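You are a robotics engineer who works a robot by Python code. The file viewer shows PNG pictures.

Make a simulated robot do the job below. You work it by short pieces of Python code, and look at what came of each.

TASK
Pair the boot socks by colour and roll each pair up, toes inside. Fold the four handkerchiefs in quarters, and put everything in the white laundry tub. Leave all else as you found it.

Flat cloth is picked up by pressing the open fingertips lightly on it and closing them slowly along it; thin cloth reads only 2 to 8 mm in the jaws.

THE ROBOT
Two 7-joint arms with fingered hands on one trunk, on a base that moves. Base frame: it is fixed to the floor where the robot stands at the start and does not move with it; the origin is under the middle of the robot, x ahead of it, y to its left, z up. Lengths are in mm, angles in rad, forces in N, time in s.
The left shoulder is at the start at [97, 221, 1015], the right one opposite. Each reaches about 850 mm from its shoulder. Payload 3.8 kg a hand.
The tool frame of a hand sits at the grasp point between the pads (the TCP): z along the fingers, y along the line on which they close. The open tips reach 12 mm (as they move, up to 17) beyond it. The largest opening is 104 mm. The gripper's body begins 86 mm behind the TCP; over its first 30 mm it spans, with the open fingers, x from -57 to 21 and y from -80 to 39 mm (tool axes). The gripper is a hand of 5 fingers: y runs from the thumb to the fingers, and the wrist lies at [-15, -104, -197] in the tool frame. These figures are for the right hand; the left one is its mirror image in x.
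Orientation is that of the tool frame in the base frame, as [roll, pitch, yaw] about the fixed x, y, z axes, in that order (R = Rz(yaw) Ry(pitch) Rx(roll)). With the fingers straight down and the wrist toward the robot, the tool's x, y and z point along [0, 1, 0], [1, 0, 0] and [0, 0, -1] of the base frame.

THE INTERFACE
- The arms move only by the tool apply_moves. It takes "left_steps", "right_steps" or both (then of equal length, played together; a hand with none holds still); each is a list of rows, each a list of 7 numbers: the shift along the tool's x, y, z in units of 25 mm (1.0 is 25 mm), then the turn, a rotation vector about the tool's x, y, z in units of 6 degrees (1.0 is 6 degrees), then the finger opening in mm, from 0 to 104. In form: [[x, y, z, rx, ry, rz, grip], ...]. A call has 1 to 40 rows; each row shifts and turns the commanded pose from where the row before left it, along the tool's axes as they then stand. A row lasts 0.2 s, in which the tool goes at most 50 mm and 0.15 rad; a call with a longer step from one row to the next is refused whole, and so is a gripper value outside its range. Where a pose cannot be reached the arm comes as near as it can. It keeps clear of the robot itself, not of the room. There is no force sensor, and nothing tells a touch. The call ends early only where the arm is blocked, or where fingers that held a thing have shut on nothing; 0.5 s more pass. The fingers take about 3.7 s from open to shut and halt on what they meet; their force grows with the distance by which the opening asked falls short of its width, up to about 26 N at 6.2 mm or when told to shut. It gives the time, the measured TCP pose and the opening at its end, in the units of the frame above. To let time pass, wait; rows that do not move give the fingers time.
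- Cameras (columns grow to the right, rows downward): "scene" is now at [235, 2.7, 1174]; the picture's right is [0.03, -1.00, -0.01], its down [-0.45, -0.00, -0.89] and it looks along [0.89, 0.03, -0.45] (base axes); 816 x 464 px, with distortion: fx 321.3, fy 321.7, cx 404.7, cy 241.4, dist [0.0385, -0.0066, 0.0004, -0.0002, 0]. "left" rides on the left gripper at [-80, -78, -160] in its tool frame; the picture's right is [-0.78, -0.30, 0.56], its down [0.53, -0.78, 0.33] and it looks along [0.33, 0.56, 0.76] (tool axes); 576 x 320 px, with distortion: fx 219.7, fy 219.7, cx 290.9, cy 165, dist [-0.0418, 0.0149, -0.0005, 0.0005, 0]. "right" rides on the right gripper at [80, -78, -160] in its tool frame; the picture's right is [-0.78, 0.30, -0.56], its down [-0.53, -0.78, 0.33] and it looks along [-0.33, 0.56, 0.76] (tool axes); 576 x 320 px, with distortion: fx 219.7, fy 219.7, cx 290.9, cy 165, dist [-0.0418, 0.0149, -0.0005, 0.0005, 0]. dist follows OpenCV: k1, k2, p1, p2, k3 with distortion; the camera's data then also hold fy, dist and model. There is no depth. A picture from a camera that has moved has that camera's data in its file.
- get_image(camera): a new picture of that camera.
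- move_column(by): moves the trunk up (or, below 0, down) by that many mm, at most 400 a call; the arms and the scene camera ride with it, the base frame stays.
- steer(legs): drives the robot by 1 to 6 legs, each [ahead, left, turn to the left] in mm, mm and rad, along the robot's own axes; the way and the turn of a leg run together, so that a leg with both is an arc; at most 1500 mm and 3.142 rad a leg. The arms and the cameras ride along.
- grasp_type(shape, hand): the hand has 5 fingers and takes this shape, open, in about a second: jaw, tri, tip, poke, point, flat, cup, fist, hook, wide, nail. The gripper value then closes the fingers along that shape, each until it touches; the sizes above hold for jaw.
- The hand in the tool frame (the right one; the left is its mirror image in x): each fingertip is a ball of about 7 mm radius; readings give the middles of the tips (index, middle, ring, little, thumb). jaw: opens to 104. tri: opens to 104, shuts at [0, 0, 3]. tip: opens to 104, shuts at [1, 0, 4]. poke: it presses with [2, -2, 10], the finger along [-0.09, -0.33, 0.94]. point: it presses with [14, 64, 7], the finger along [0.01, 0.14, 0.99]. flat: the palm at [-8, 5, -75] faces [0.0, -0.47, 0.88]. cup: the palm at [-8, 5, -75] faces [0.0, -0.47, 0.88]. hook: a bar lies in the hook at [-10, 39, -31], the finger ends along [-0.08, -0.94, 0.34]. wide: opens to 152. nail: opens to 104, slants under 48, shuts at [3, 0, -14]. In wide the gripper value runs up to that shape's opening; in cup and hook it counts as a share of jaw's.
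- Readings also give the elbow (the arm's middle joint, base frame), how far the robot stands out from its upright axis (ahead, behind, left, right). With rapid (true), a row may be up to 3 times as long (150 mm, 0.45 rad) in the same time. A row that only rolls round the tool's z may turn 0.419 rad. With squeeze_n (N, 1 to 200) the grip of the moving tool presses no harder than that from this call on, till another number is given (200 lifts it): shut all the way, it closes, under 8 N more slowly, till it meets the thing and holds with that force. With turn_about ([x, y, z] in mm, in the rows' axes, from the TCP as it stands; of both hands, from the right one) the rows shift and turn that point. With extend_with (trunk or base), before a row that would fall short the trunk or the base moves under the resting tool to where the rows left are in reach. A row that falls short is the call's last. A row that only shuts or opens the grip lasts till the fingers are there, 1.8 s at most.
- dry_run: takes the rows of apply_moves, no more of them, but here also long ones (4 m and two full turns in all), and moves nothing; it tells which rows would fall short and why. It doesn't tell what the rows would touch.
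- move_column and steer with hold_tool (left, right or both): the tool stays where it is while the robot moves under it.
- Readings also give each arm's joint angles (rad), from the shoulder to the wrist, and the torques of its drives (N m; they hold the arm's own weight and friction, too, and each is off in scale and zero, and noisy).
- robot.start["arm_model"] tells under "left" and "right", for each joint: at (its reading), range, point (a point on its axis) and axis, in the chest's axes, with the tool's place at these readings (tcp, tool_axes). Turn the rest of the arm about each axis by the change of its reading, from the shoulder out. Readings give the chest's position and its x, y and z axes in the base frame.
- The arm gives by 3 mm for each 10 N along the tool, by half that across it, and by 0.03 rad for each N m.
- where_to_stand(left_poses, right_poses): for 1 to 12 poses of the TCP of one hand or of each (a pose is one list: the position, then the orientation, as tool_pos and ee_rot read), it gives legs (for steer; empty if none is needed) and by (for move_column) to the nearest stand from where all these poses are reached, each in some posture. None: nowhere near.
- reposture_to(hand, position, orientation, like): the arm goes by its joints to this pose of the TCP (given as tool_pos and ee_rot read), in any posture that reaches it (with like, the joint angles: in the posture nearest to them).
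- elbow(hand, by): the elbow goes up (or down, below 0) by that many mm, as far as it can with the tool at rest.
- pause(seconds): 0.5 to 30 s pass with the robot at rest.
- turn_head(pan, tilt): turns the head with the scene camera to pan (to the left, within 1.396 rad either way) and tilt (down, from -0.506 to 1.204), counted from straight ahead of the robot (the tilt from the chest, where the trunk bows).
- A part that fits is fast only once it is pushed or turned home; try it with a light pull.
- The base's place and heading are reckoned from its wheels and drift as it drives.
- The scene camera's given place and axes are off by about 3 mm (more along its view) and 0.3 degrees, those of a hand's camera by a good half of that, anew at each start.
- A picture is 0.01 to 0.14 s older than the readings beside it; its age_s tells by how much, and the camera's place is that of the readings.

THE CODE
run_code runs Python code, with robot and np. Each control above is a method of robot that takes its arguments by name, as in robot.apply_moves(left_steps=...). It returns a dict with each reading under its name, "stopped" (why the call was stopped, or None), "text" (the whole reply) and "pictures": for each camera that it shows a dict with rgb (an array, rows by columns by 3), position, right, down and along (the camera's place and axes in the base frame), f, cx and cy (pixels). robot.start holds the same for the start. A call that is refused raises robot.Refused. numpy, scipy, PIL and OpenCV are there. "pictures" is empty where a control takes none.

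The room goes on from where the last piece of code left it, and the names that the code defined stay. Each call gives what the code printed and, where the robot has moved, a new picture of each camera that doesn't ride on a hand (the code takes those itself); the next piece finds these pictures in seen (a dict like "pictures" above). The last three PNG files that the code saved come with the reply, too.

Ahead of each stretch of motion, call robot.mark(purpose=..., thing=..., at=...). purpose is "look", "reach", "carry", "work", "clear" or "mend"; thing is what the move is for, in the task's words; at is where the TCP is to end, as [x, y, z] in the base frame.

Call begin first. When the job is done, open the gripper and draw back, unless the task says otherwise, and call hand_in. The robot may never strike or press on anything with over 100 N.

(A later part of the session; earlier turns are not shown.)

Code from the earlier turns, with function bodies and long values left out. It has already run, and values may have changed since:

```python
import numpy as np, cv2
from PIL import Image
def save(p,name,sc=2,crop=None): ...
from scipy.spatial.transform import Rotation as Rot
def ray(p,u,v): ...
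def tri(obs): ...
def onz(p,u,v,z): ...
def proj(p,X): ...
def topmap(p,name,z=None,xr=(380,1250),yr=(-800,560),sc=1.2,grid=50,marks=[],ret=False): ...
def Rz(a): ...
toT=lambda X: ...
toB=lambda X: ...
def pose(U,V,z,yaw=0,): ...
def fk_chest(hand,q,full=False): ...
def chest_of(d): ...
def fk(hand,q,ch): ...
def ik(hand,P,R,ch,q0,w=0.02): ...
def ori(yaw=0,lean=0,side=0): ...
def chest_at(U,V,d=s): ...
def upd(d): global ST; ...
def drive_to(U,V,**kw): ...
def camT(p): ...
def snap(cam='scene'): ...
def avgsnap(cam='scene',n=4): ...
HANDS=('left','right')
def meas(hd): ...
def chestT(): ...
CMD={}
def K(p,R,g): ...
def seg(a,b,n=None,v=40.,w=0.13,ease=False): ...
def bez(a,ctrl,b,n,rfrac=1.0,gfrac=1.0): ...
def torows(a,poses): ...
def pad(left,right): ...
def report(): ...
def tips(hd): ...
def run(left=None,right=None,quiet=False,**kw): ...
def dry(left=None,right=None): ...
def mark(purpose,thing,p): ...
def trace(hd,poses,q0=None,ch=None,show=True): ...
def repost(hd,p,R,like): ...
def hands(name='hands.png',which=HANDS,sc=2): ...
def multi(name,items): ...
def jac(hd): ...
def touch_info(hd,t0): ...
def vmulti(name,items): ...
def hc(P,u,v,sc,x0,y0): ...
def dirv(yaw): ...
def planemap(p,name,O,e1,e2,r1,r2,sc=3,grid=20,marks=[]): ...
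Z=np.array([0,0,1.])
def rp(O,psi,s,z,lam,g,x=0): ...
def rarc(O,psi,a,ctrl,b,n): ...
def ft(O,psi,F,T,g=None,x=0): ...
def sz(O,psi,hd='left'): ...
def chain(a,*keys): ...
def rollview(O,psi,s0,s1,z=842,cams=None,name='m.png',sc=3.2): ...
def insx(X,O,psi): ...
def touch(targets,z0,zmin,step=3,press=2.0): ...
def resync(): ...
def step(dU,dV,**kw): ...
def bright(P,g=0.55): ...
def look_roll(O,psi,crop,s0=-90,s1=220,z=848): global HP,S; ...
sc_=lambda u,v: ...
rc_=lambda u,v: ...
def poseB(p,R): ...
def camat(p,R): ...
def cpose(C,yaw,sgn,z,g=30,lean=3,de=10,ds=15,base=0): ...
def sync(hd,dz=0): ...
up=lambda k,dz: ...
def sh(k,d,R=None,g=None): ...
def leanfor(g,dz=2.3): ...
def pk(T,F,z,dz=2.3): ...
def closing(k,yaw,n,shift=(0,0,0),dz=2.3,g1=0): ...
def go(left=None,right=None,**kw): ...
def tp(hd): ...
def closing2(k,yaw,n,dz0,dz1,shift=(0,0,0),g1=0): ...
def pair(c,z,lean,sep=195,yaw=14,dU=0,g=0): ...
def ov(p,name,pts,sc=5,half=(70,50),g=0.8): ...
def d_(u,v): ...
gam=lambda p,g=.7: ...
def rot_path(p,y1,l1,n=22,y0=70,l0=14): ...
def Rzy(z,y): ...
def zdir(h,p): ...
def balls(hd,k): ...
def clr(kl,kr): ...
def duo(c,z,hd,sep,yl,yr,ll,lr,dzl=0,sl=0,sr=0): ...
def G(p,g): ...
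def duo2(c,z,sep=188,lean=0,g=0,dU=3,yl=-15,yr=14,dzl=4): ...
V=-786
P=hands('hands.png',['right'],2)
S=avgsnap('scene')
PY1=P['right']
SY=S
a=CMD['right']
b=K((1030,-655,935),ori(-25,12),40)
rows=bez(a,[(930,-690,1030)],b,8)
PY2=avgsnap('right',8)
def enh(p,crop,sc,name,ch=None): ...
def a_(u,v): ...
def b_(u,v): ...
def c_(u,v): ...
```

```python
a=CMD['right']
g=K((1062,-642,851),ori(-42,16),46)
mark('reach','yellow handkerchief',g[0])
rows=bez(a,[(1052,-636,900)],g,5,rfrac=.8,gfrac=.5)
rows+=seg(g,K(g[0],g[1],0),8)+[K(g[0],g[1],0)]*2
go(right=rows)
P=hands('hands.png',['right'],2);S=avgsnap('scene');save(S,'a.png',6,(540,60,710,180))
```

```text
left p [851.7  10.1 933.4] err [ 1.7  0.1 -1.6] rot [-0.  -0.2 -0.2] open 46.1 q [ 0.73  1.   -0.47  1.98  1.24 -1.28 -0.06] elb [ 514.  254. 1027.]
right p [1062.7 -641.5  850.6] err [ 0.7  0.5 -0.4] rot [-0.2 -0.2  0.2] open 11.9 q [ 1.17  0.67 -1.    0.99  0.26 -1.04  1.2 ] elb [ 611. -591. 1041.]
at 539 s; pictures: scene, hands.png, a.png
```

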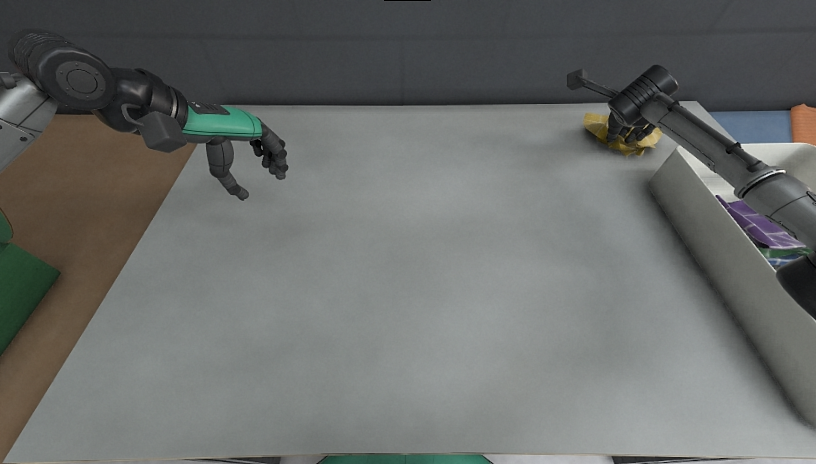

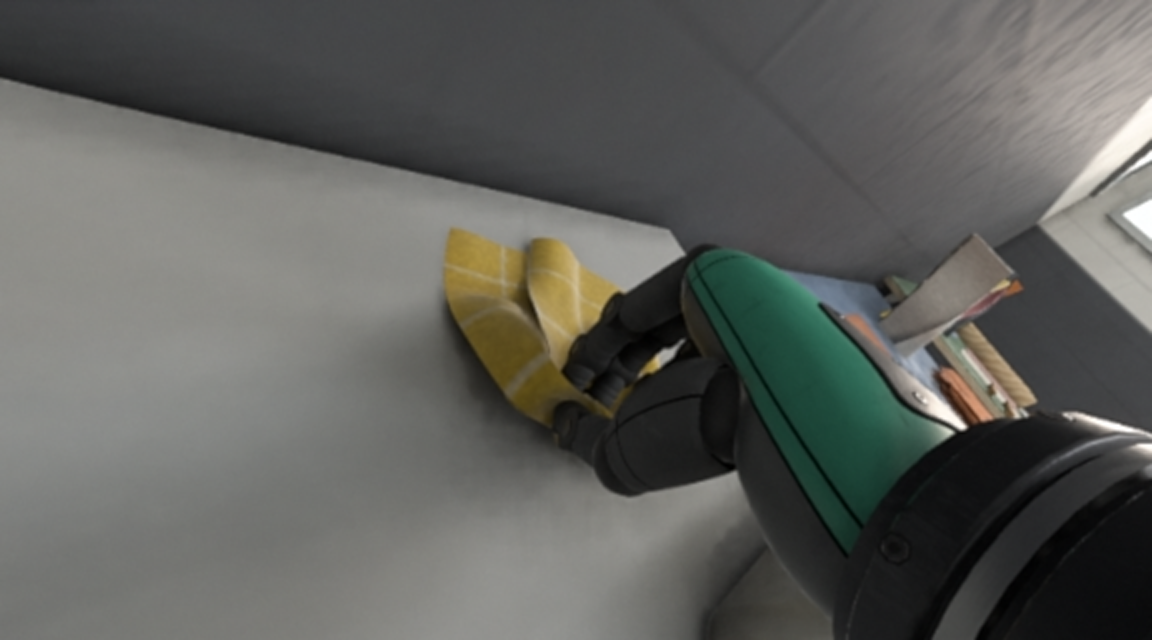

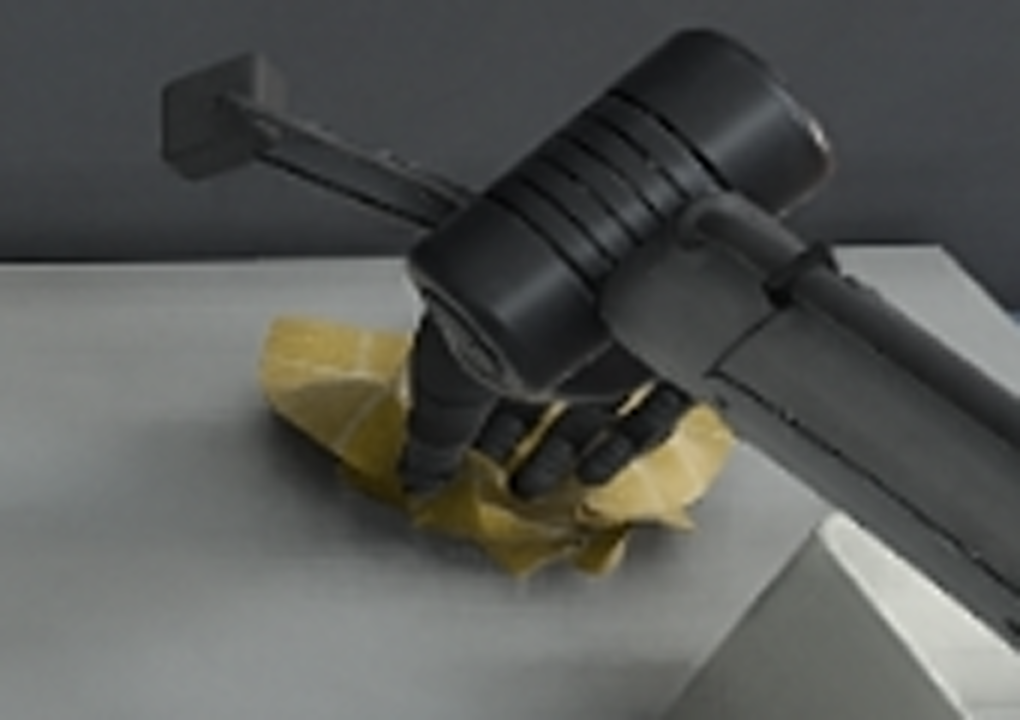

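```python
from scipy.interpolate import CubicSpline
a=CMD['right']
W=np.array([(1062,-642,851,-42,16),(1030,-530,862,-45,14),(985,-390,864,-35,10),(950,-260,864,-12,6),(912,-190,864,18,4),(862,-172,864,52,3),(832,-208,864,82,2),(840,-262,862,105,2),(872,-305,856,118,2)],float)
s=np.r_[0,np.cumsum(np.hypot(np.linalg.norm(np.diff(W[:,:3],axis=0),axis=1),np.diff(W[:,3])*3.6))]
cs=CubicSpline(s,W);n=30
rows=[K(w[:3],ori(w[3],w[4]),0) for w in cs(np.linspace(0,s[-1],n+1)[1:])]
print(max(Rot.from_matrix(p[1].T@q[1]).magnitude() for p,q in zip([a]+rows,rows)),min(clr(CMD['left'],r)[0] for r in rows))
mark('work','yellow handkerchief',rows[-1][0])
go(right=[a]+rows)
P=hands('hands.png',HANDS,2);S=avgsnap('scene');save(S,'a.png',4,(310,110,610,300))
```

```text
0.14784204680061472 94.15914936055339
left p [851.8  10.5 933. ] err [ 1.8  0.5 -2. ] rot [-0.  -0.2 -0.2] open 46.1 q [ 0.73  1.   -0.47  1.98  1.24 -1.28 -0.06] elb [ 514.  254. 1027.]
right p [ 872.6 -304.1  855.5] err [ 0.6  0.9 -0.5] rot [0.3 0.2 0.1] open 6.1 q [ 1.28  0.49 -1.13  1.13  1.82 -1.56 -1.51] elb [ 644. -543. 1051.]
at 546 s; pictures: scene, hands.png, a.png
```

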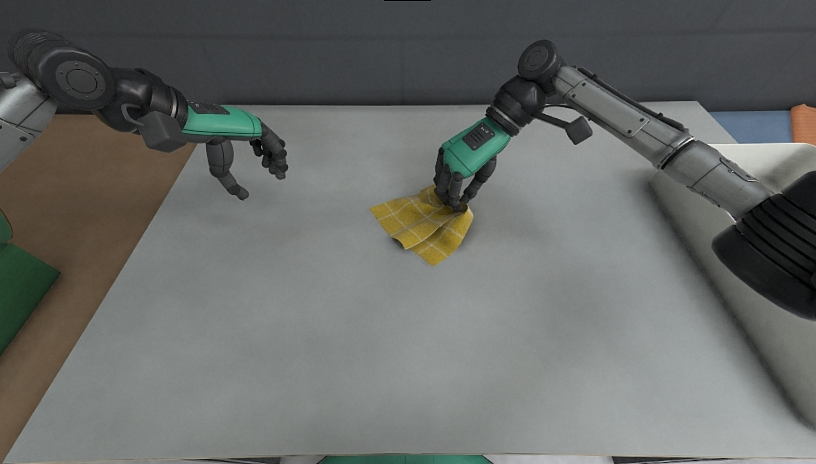

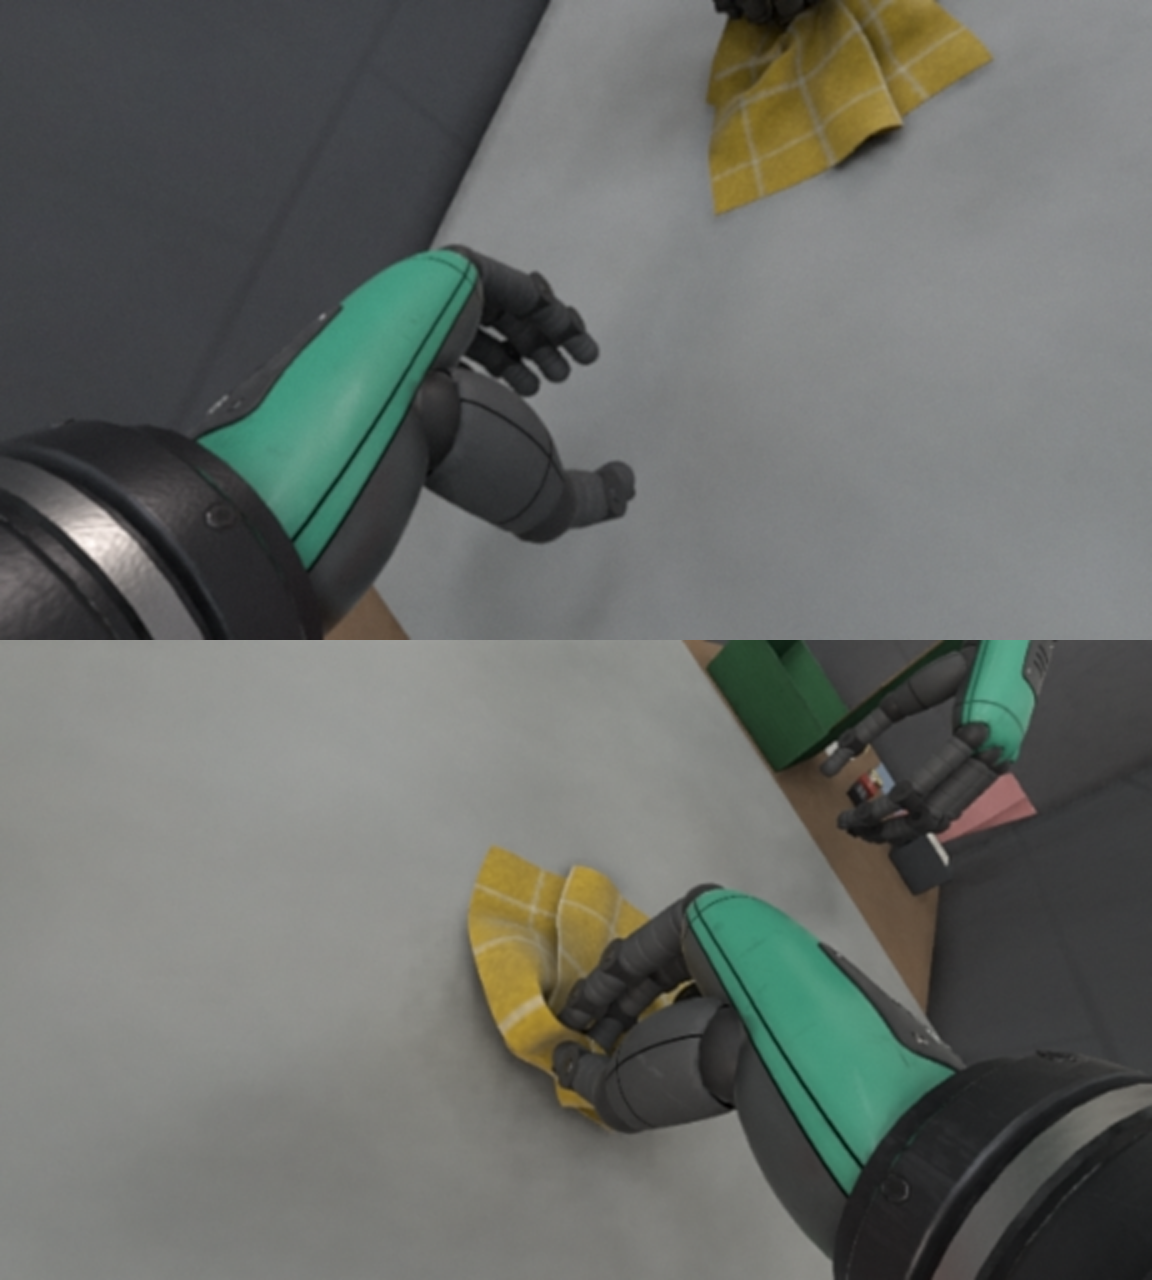

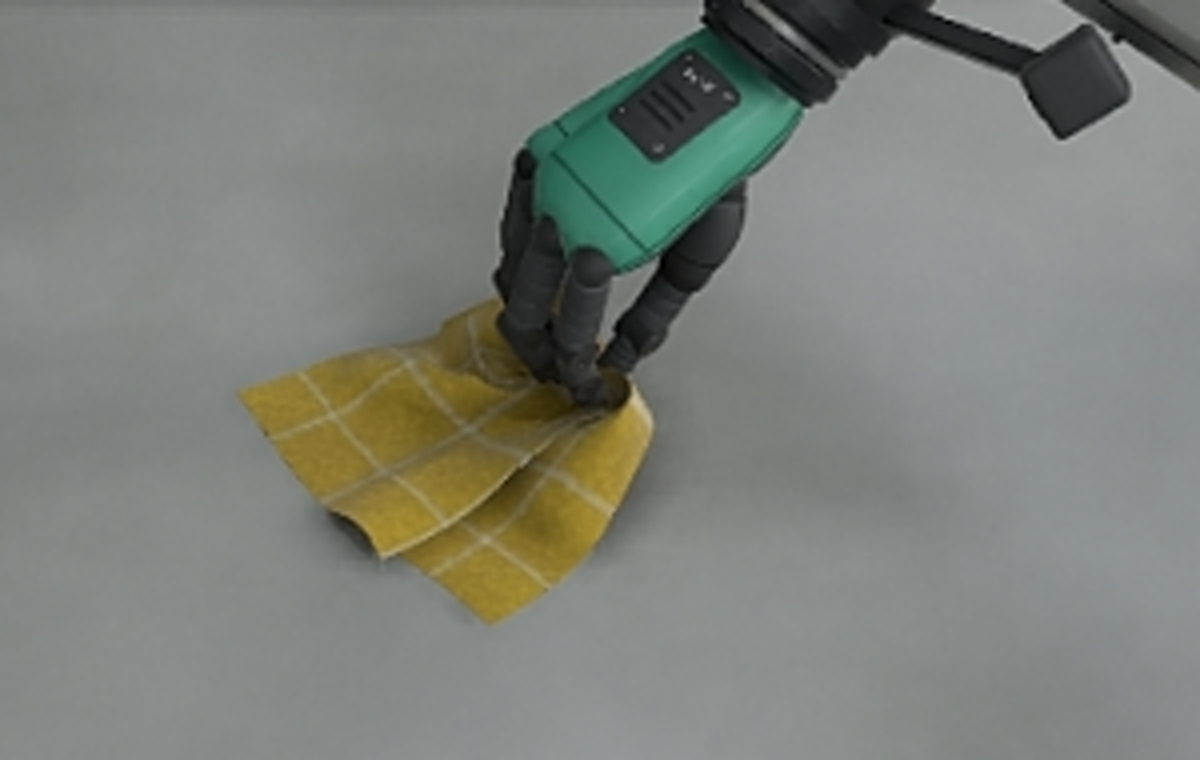

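```python
E0=onz(S,432.5,266,828);G0=onz(S,369.5,208,828);print(E0,G0)
a=CMD['right'];l0=CMD['left']
Rr=chain(a,(K(a[0],a[1],26),5),(K(a[0]+Z*45,a[1],32),3))
Re=K((800,-272,905),ori(-18,0),46);Le=K((878,-170,900),ori(-105,0),46)
Rr+=bez(Rr[-1],[(840,-295,935)],Re,17)
Lr=[l0]*8+bez(l0,[(875,-80,945)],Le,17)
print([round(clr(p,q)[0]) for p,q in zip(Lr,Rr)])
o=trace('left',Lr[8::4]);o=trace('right',Rr[8::4])
mark('reach','yellow handkerchief',Re[0])
dry(left=Lr,right=Rr);
```

```text
[ 764.62516587 -254.23337218  828.        ] [ 893.1917253  -143.48539911  828.        ]
[231, 231, 231, 231, 231, 227, 224, 222, 209, 197, 184, 172, 161, 149, 138, 128, 118, 108, 98, 89, 81, 73, 66, 59, 53]
[853.  -1. 936.] e 0 0 q [ 0.77  0.97 -0.49  1.95  1.26 -1.3  -0.12] margin 0.56 elbow [ 524.  246. 1023.]
[863. -44. 936.] e 0 0 q [ 0.89  0.81 -0.57  1.82  1.34 -1.38 -0.36] margin 0.62 elbow [ 561.  215. 1013.]
[871. -87. 930.] e 0 0 q [ 0.98  0.66 -0.65  1.67  1.4  -1.46 -0.61] margin 0.55 elbow [ 595.  178. 1009.]
[ 876. -129.  918.] e 0 0 q [ 1.07  0.51 -0.72  1.49  1.44 -1.53 -0.85] margin 0.47 elbow [ 623.  138. 1011.]
[ 878. -170.  900.] e 0 0 q [ 1.14  0.35 -0.79  1.28  1.47 -1.61 -1.11] margin 0.4 elbow [ 646.   93. 1018.]
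[ 868. -304.  905.] e 0 0 q [ 1.31  0.58 -1.09  1.3   1.84 -1.52 -1.28] margin 0.48 elbow [ 637. -566. 1064.]
[ 852. -298.  916.] e 0 0 q [ 1.22  0.79 -1.06  1.7   1.63 -1.2  -0.61] margin 0.81 elbow [ 597. -618. 1059.]
[ 834. -290.  919.] e 0 0 q [ 1.13  0.87 -1.02  2.02  1.15 -1.14  0.22] margin 0.5 elbow [ 575. -635. 1050.]
[ 816. -281.  915.] e 0 0 q [ 1.07  0.77 -1.05  2.17  0.7  -1.47  0.94] margin 0.34 elbow [ 585. -613. 1029.]
[ 800. -272.  905.] e 0 0 q [ 1.06  0.54 -1.12  2.14  0.45 -1.92  1.46] margin 0.09 elbow [ 612. -557. 1003.]
every row is in reach
left fingertips at the last pose, as now bent (base frame): [[888.0, -14.0, 895.0], [905.0, -15.0, 895.0], [922.0, -16.0, 899.0], [937.0, -19.0, 911.0], [897.0, 46.0, 896.0]]
right fingertips at the last pose, as now bent (base frame): [[849.0, -96.0, 901.0], [847.0, -113.0, 902.0], [841.0, -129.0, 904.0], [841.0, -144.0, 917.0], [833.0, -99.0, 904.0]]
at 546 s; pictures: scene
```

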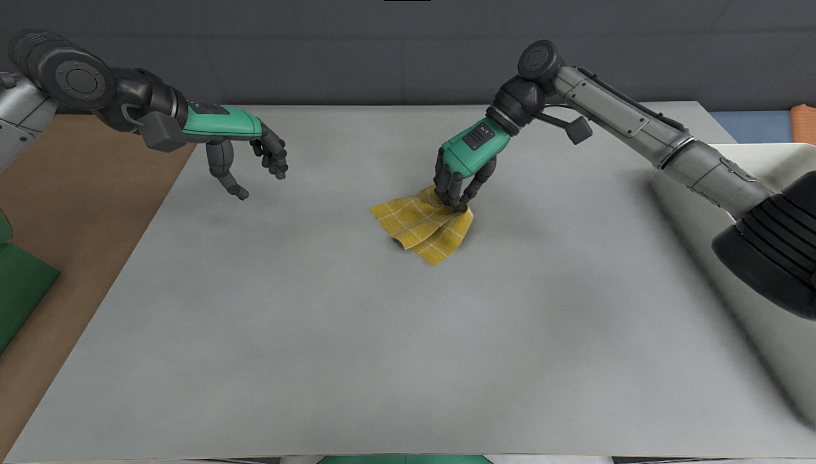

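```python
a=CMD['right']
rows=bez(a,[(900,-335,858)],K((928,-375,856),ori(124,6),0),5)
mark('work','yellow handkerchief',rows[-1][0])
go(right=rows)
S=avgsnap('scene');save(S,'a.png',4,(310,110,610,300))
```

```text
NOT RUN: right hand would fall short: row 5 (row 5: the arm is stretched; short by 4.0 mm and 0.0 rad; the last pose is in reach with the trunk moved by -100.0 mm; with extend_with the robot looks for a place from which the rows are in reach)
right fingertips at the last pose, as now bent (base frame): [[975.0, -173.0, 853.0], [987.0, -161.0, 854.0], [1002.0, -151.0, 856.0], [1012.0, -141.0, 869.0], [989.0, -180.0, 855.0]]
at 546 s; pictures: scene, a.png
```

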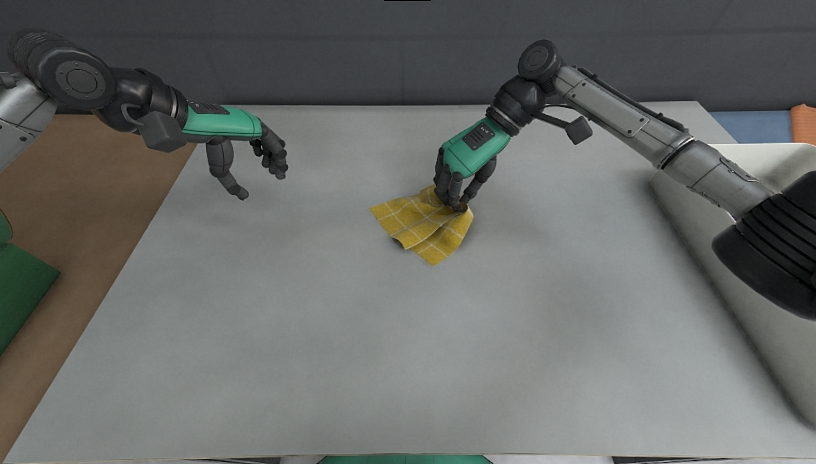

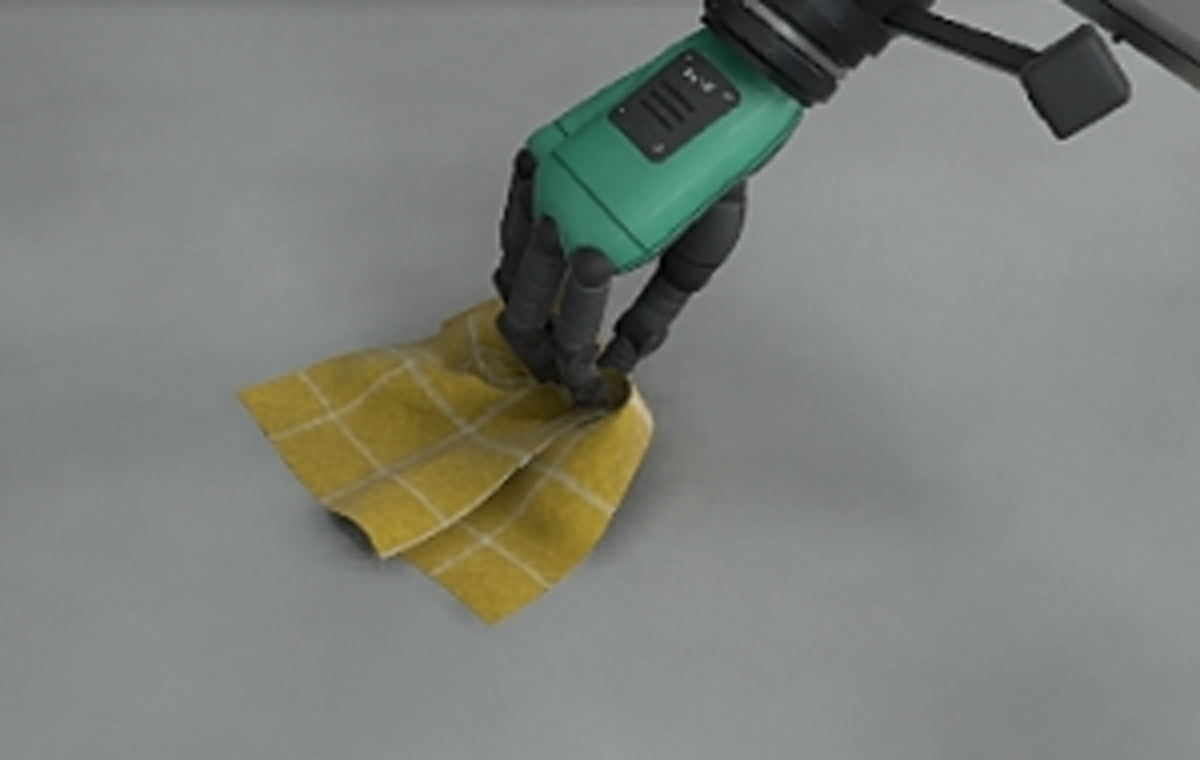

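```python
a=CMD['right'];l0=CMD['left']
rows=bez(a,[(895,-335,857)],K((910,-372,855),ori(126,2),0),4)
a=rows[-1]
mark('work','yellow handkerchief',a[0])
d=go(right=rows)
if d:
    Rr=chain(a,(K(a[0],a[1],26),5),(K(a[0]+Z*45,a[1],32),3))
    Re=K((835,-335,905),ori(-5,0),46);Le=K((890,-205,900),ori(-92,0),46)
    Rr+=bez(Rr[-1],[(875,-355,935)],Re,17)
    Lr=[l0]*8+bez(l0,[(880,-90,945)],Le,17)
    print([round(clr(p,q)[0]) for p,q in zip(Lr,Rr)])
    mark('reach','yellow handkerchief',Re[0])
    go(left=Lr,right=Rr)
P=hands('hands.png',HANDS,2);S=avgsnap('scene')
topmap(P['left'],'a.png',829,(760,990),(-420,-130),3.4,20)
topmap(P['right'],'b.png',829,(760,990),(-420,-130),3.4,20)
```

```text
left p [851.9  10.5 933.2] err [ 1.9  0.5 -1.8] rot [-0.  -0.2 -0.2] open 46.1 q [ 0.73  1.   -0.47  1.98  1.24 -1.28 -0.06] elb [ 514.  254. 1027.]
right p [ 911.2 -371.3  854.8] err [ 1.2  0.7 -0.2] rot [-0.1  0.1 -0.1] open 6.1 q [ 1.39  0.37 -1.14  0.69  1.78 -1.77 -1.89] elb [ 665. -509. 1074.]
[297, 297, 297, 297, 297, 294, 292, 290, 274, 259, 244, 228, 214, 199, 185, 171, 158, 145, 132, 120, 108, 97, 86, 76, 66]
left p [ 891.5 -204.5  898.8] err [ 1.5  0.5 -1.2] rot [0.  0.1 0. ] open 46.1 q [ 1.13  0.31 -0.82  1.3   1.37 -1.47 -0.88] elb [ 648.   81. 1015.]
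right p [ 836.5 -334.7  904.5] err [ 1.5  0.3 -0.5] rot [ 0.2 -0.5  0.1] open 45.4 q [ 1.19  0.86 -1.19  2.14  0.66 -1.52  1.24] elb [ 581. -632. 1059.]
at 553 s; pictures: scene, hands.png, a.png, b.png
```

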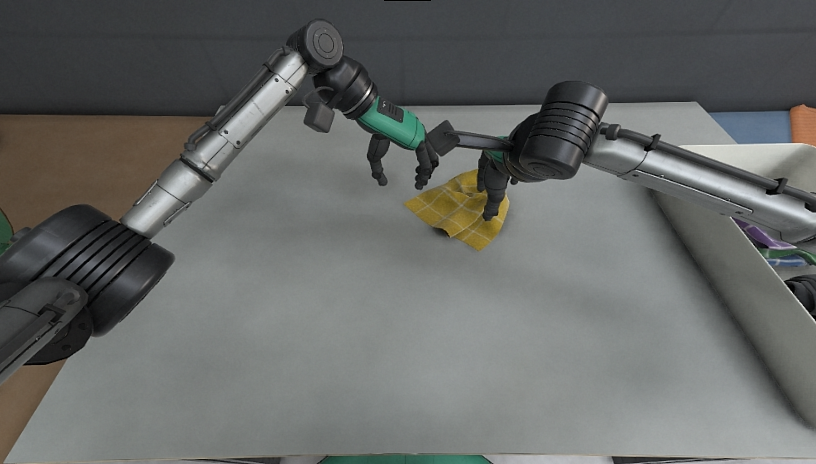

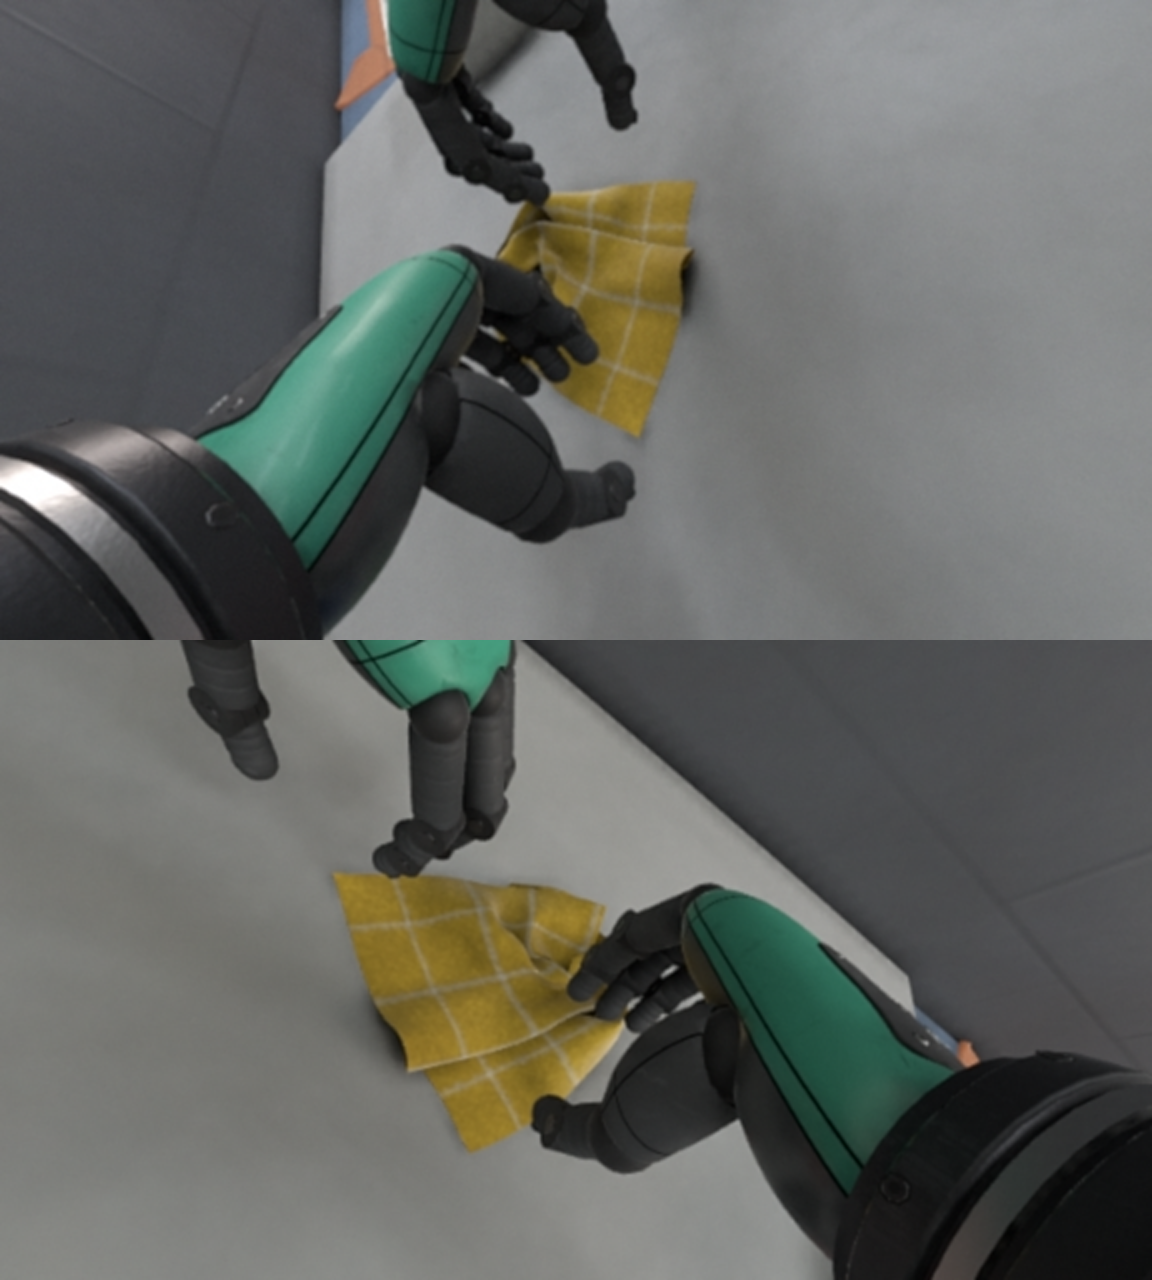

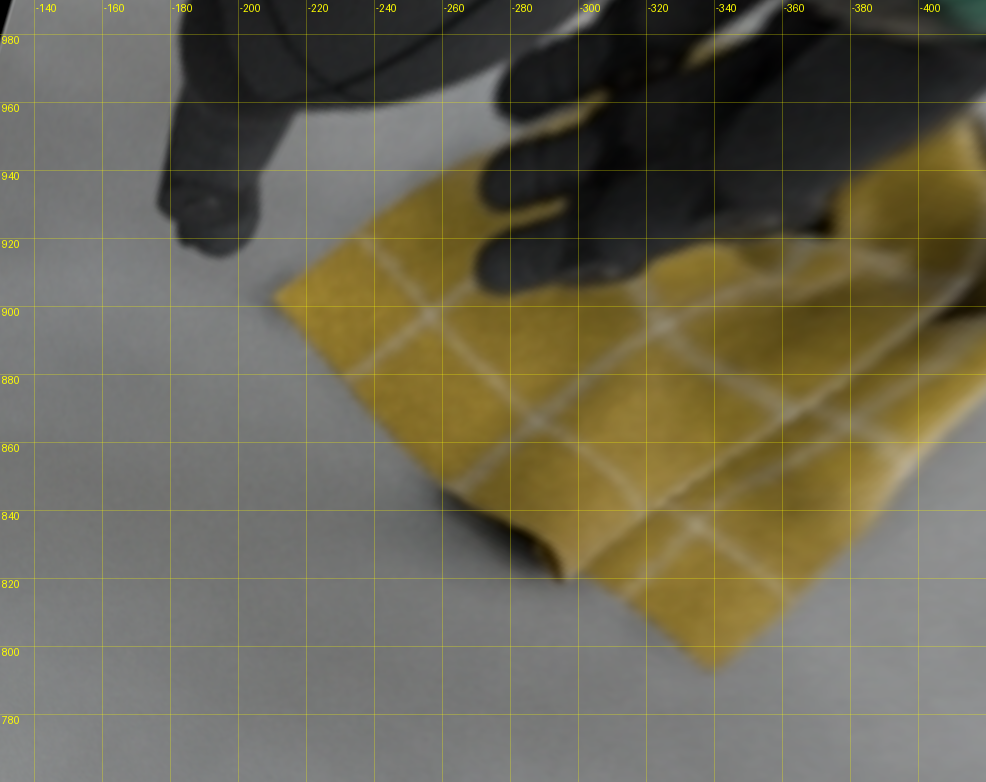

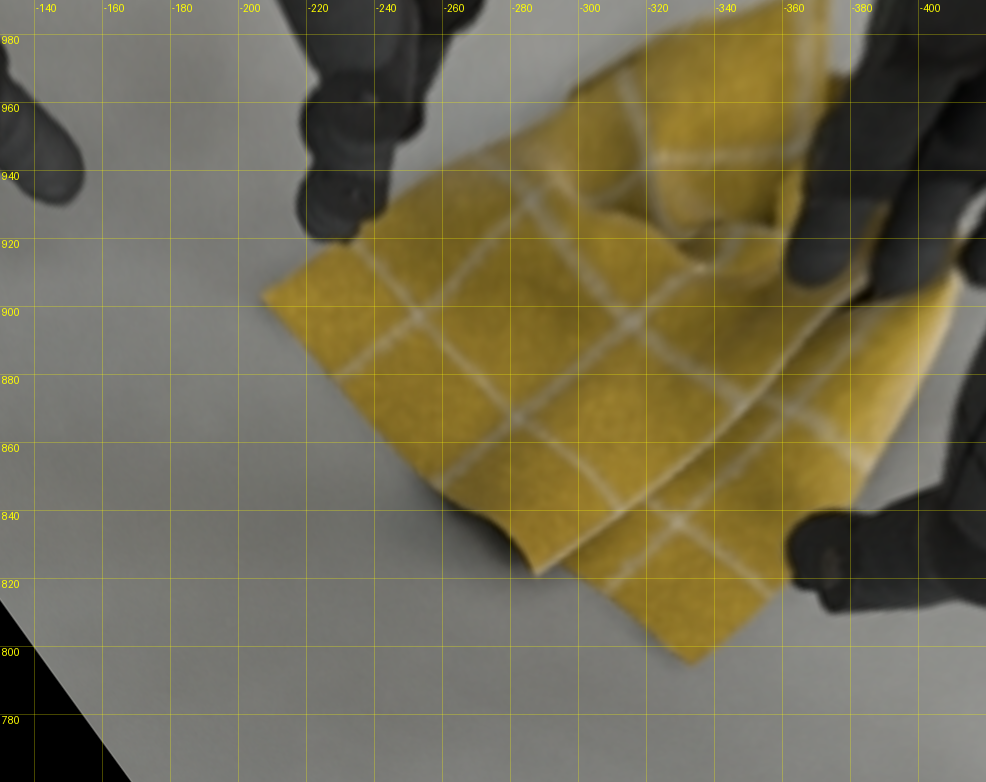

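```python
l0,r0=CMD['left'],CMD['right']
gl,yl=pk((901,-224),(894.5,-286),838.5,.5);gr,yr=pk((807,-334),(860.5,-361),833.3,-.4)
print(gl[0],yl,gl[2],gr[0],yr,gr[2],clr(gl,gr))
Lr=bez(l0,[(898,-250,895)],up(gl,13),4,rfrac=.8)+seg(up(gl,13),gl,2);Rr=bez(r0,[(833,-347,890)],up(gr,13),4,rfrac=.8)+seg(up(gr,13),gr,2)
Lr+=closing2(gl,yl,5,.5,.85,g1=22);Rr+=closing2(gr,yr,5,-.4,0.1,g1=22)
print([round(clr(p,q)[0]) for p,q in zip(Lr,Rr)])
mark('reach','yellow handkerchief',gl[0])
go(left=Lr,right=Rr)
P=hands('hands.png',HANDS,2);S=avgsnap('scene');save(S,'a.png',4,(340,110,600,300));print(tp('left'),tp('right'))
```

```text
[ 897.75 -255.    838.5 ] -95.98495231511541 47.33979467402824 [ 833.75 -347.5   833.3 ] -26.77884040695511 44.927038972403764 (np.float64(13.997020177938595), 0, 0)
[52, 34, 19, 14, 14, 14, 14, 15, 15, 16, 16]
left p [ 899.1 -255.4  841.3] err [ 1.3 -0.4  2.8] rot [-0.1 -0.4 -0.1] open 23.8 q [ 1.12  0.14 -0.87  1.06  1.34 -1.37 -1.04] elb [ 652.   32. 1006.]
right p [ 835.3 -347.3  837.1] err [1.6 0.2 3.8] rot [-0.3 -0.5  0.1] open 25.9 q [ 1.1   0.76 -1.28  2.03  0.46 -1.67  1.6 ] elb [ 588. -608. 1026.]
[[891.3, -271.1, 838.6], [907.6, -275.3, 838.8], [899.3, -244.1, 839.5]] [[853.3, -349.5, 834.1], [849.1, -365.9, 834.7], [825.0, -341.3, 836.7]]
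at 557 s; pictures: scene, hands.png, a.png
```

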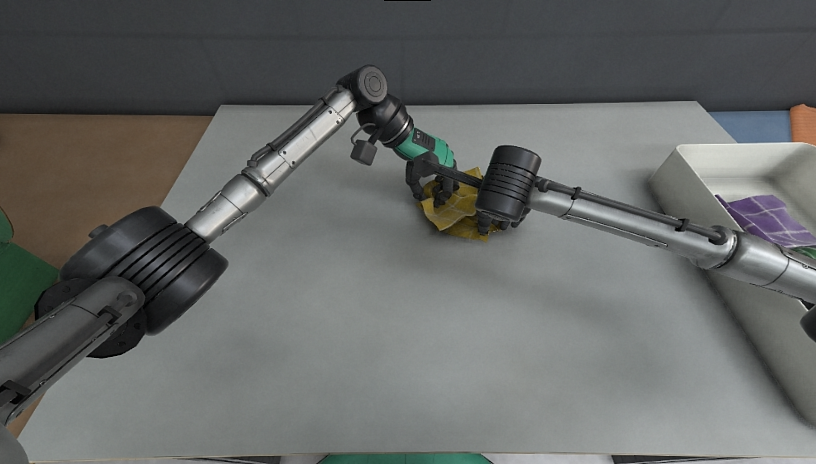

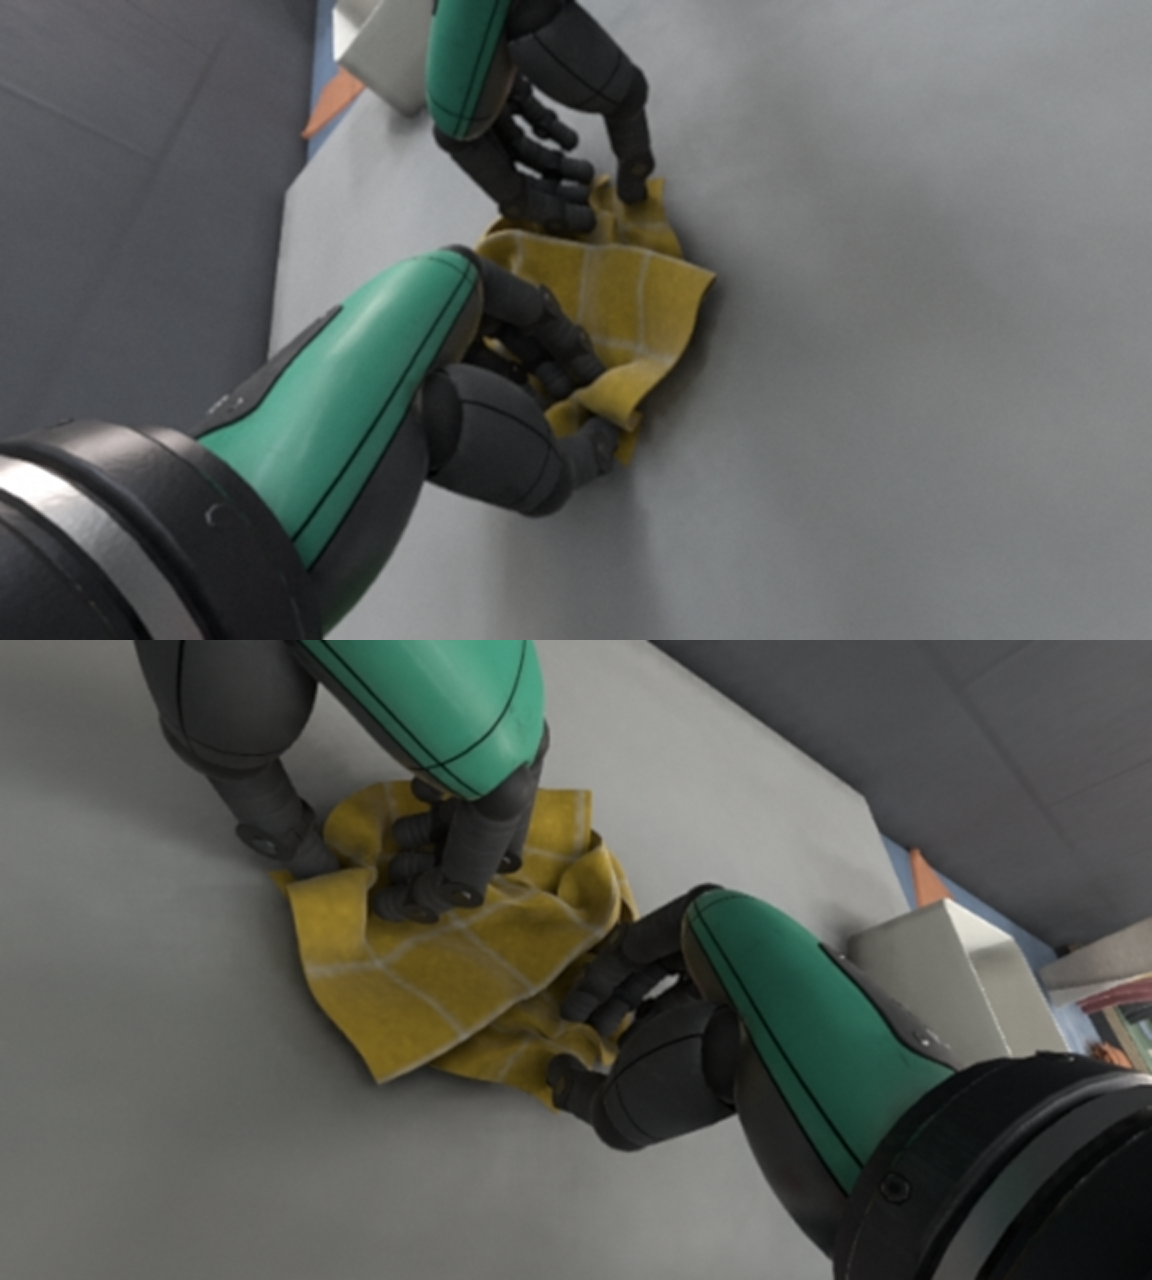

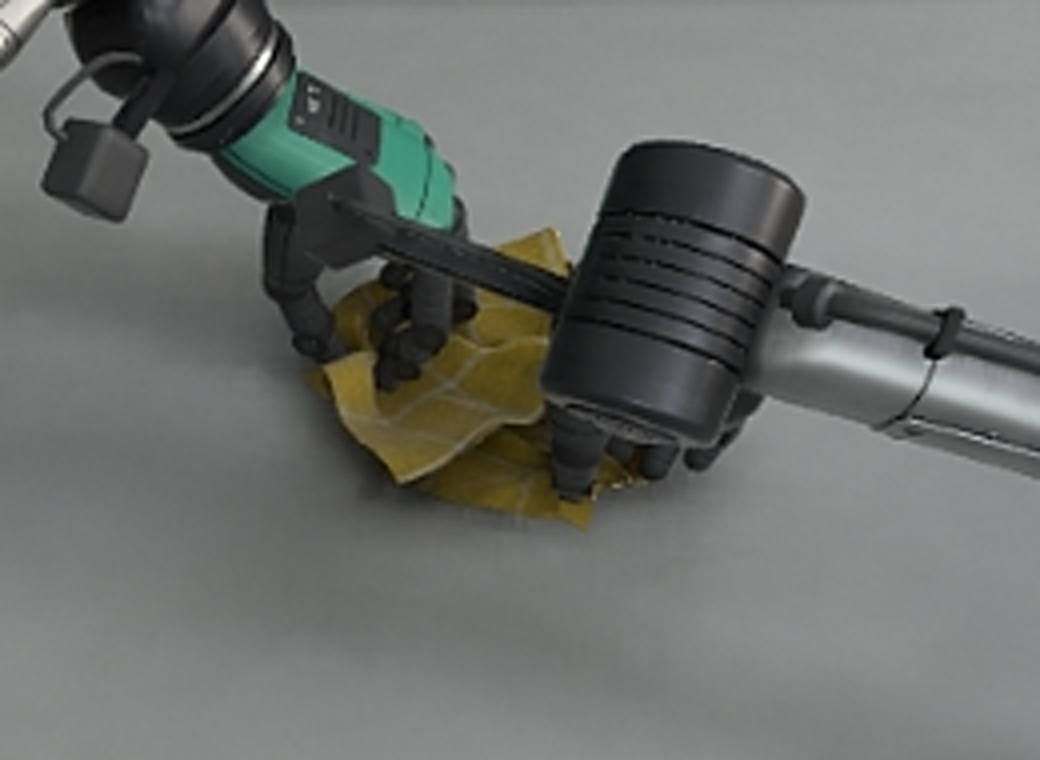

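```python
l0,r0=CMD['left'],CMD['right']
Lr=closing2(l0,yl,6,.85,1.2,g1=0);Rr=closing2(r0,yr,6,.1,.5,g1=0)
Lr+=[Lr[-1]]*2;Rr+=[Rr[-1]]*2
Lr+=chain(Lr[-1],(up(Lr[-1],14),2),(K((890,-225,880),ori(-90,0),0),3));Rr+=chain(Rr[-1],(up(Rr[-1],14),2),(K((838,-350,876),ori(-18,0),0),3))
mark('work','yellow handkerchief',Lr[-1][0])
go(left=Lr,right=Rr)
P=hands('hands.png',HANDS,2);S=avgsnap('scene');save(S,'a.png',4,(340,110,600,300));print(tp('left'),tp('right'))
```

```text
left p [ 891.5 -223.9  879.5] err [ 1.5  1.1 -0.5] rot [-0.  -0.4 -0.2] open 10.1 q [ 1.12  0.28 -0.85  1.29  1.33 -1.4  -0.85] elb [ 647.   71. 1008.]
right p [ 838.5 -349.8  876.3] err [0.5 0.2 0.3] rot [ 0.3 -0.4  0.2] open 8.6 q [ 1.14  0.83 -1.22  2.1   0.56 -1.61  1.44] elb [ 583. -625. 1044.]
[[886.5, -233.2, 876.8], [901.9, -234.2, 876.9], [891.7, -221.2, 879.5]] [[848.8, -347.4, 873.0], [844.5, -363.2, 872.5], [834.6, -347.7, 876.2]]
at 560 s; pictures: scene, hands.png, a.png
```

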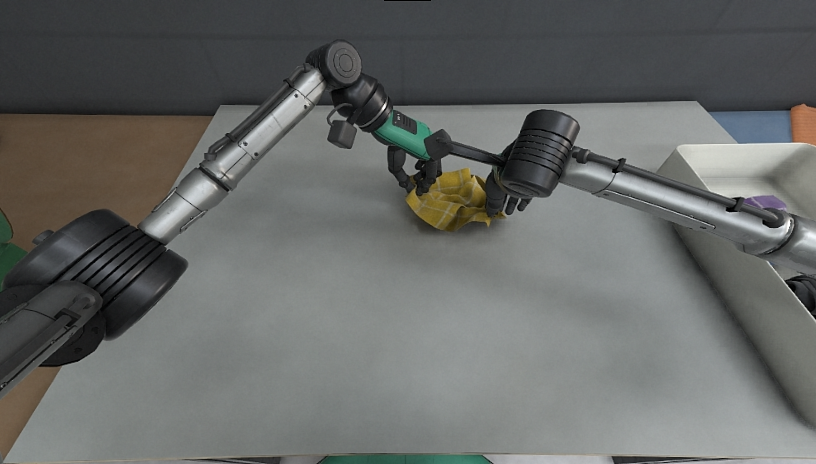

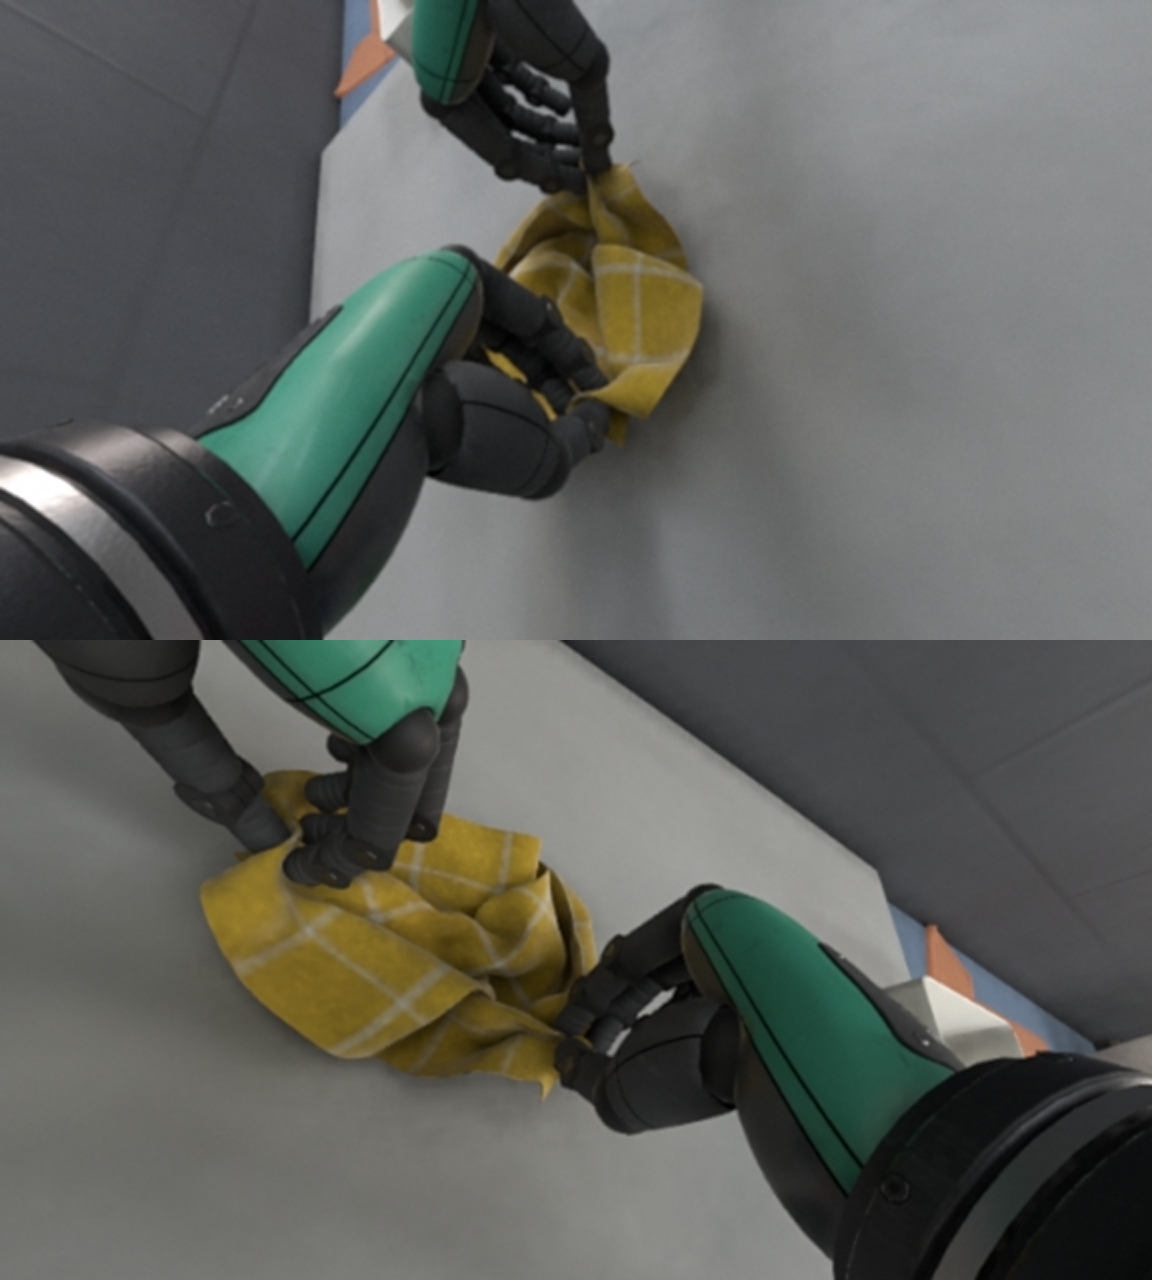

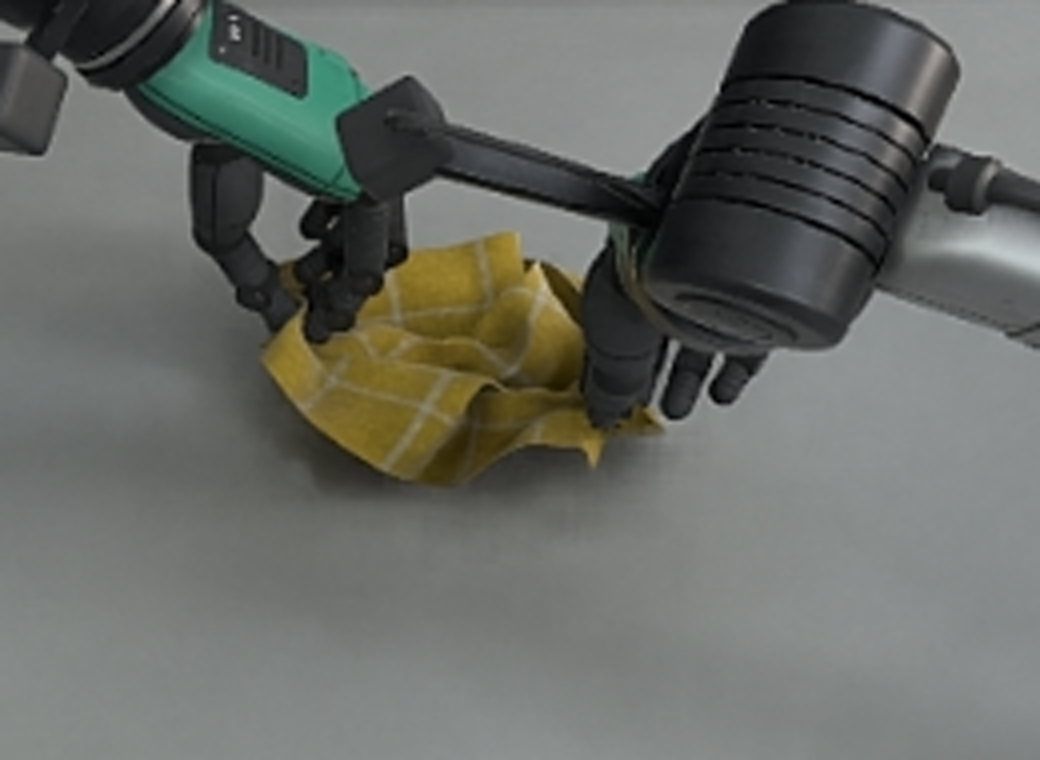

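```python
l0,r0=CMD['left'],CMD['right']
Le,Re=duo((905,-222),1100,90,174,-42,20,10,10,4)
Lm,Rm=duo((880,-262),960,80,165,-68,0,3,3,4)
Lr=chain(l0,(Lm,5),(Le,7));Rr=chain(r0,(Rm,5),(Re,7));print(len(Lr),len(Rr),[round(clr(p,q)[0]) for p,q in zip(Lr,Rr)])
mark('work','yellow handkerchief',Le[0])
go(left=Lr,right=Rr)
P=hands('hands.png',HANDS,2);S=avgsnap('scene');save(S,'a.png',3,(260,0,600,260))
```

```text
12 12 [46, 52, 57, 63, 69, 71, 73, 74, 76, 78, 80, 82]
left p [ 905.7 -134.4 1103.2] err [ 0.7  0.6 -0.8] rot [-0.1 -0.4 -0.3] open 10.1 q [ 1.26  0.54 -0.6   1.78  1.1  -1.51  0.13] elb [ 642.  148. 1061.]
right p [ 905.4 -308.3 1100.3] err [0.4 0.7 0.3] rot [-0.1 -0.1  0.1] open 4.3 q [ 1.51  0.76 -0.97  1.9   1.06 -1.41  0.65] elb [ 620. -612. 1124.]
at 564 s; pictures: scene, hands.png, a.png
```

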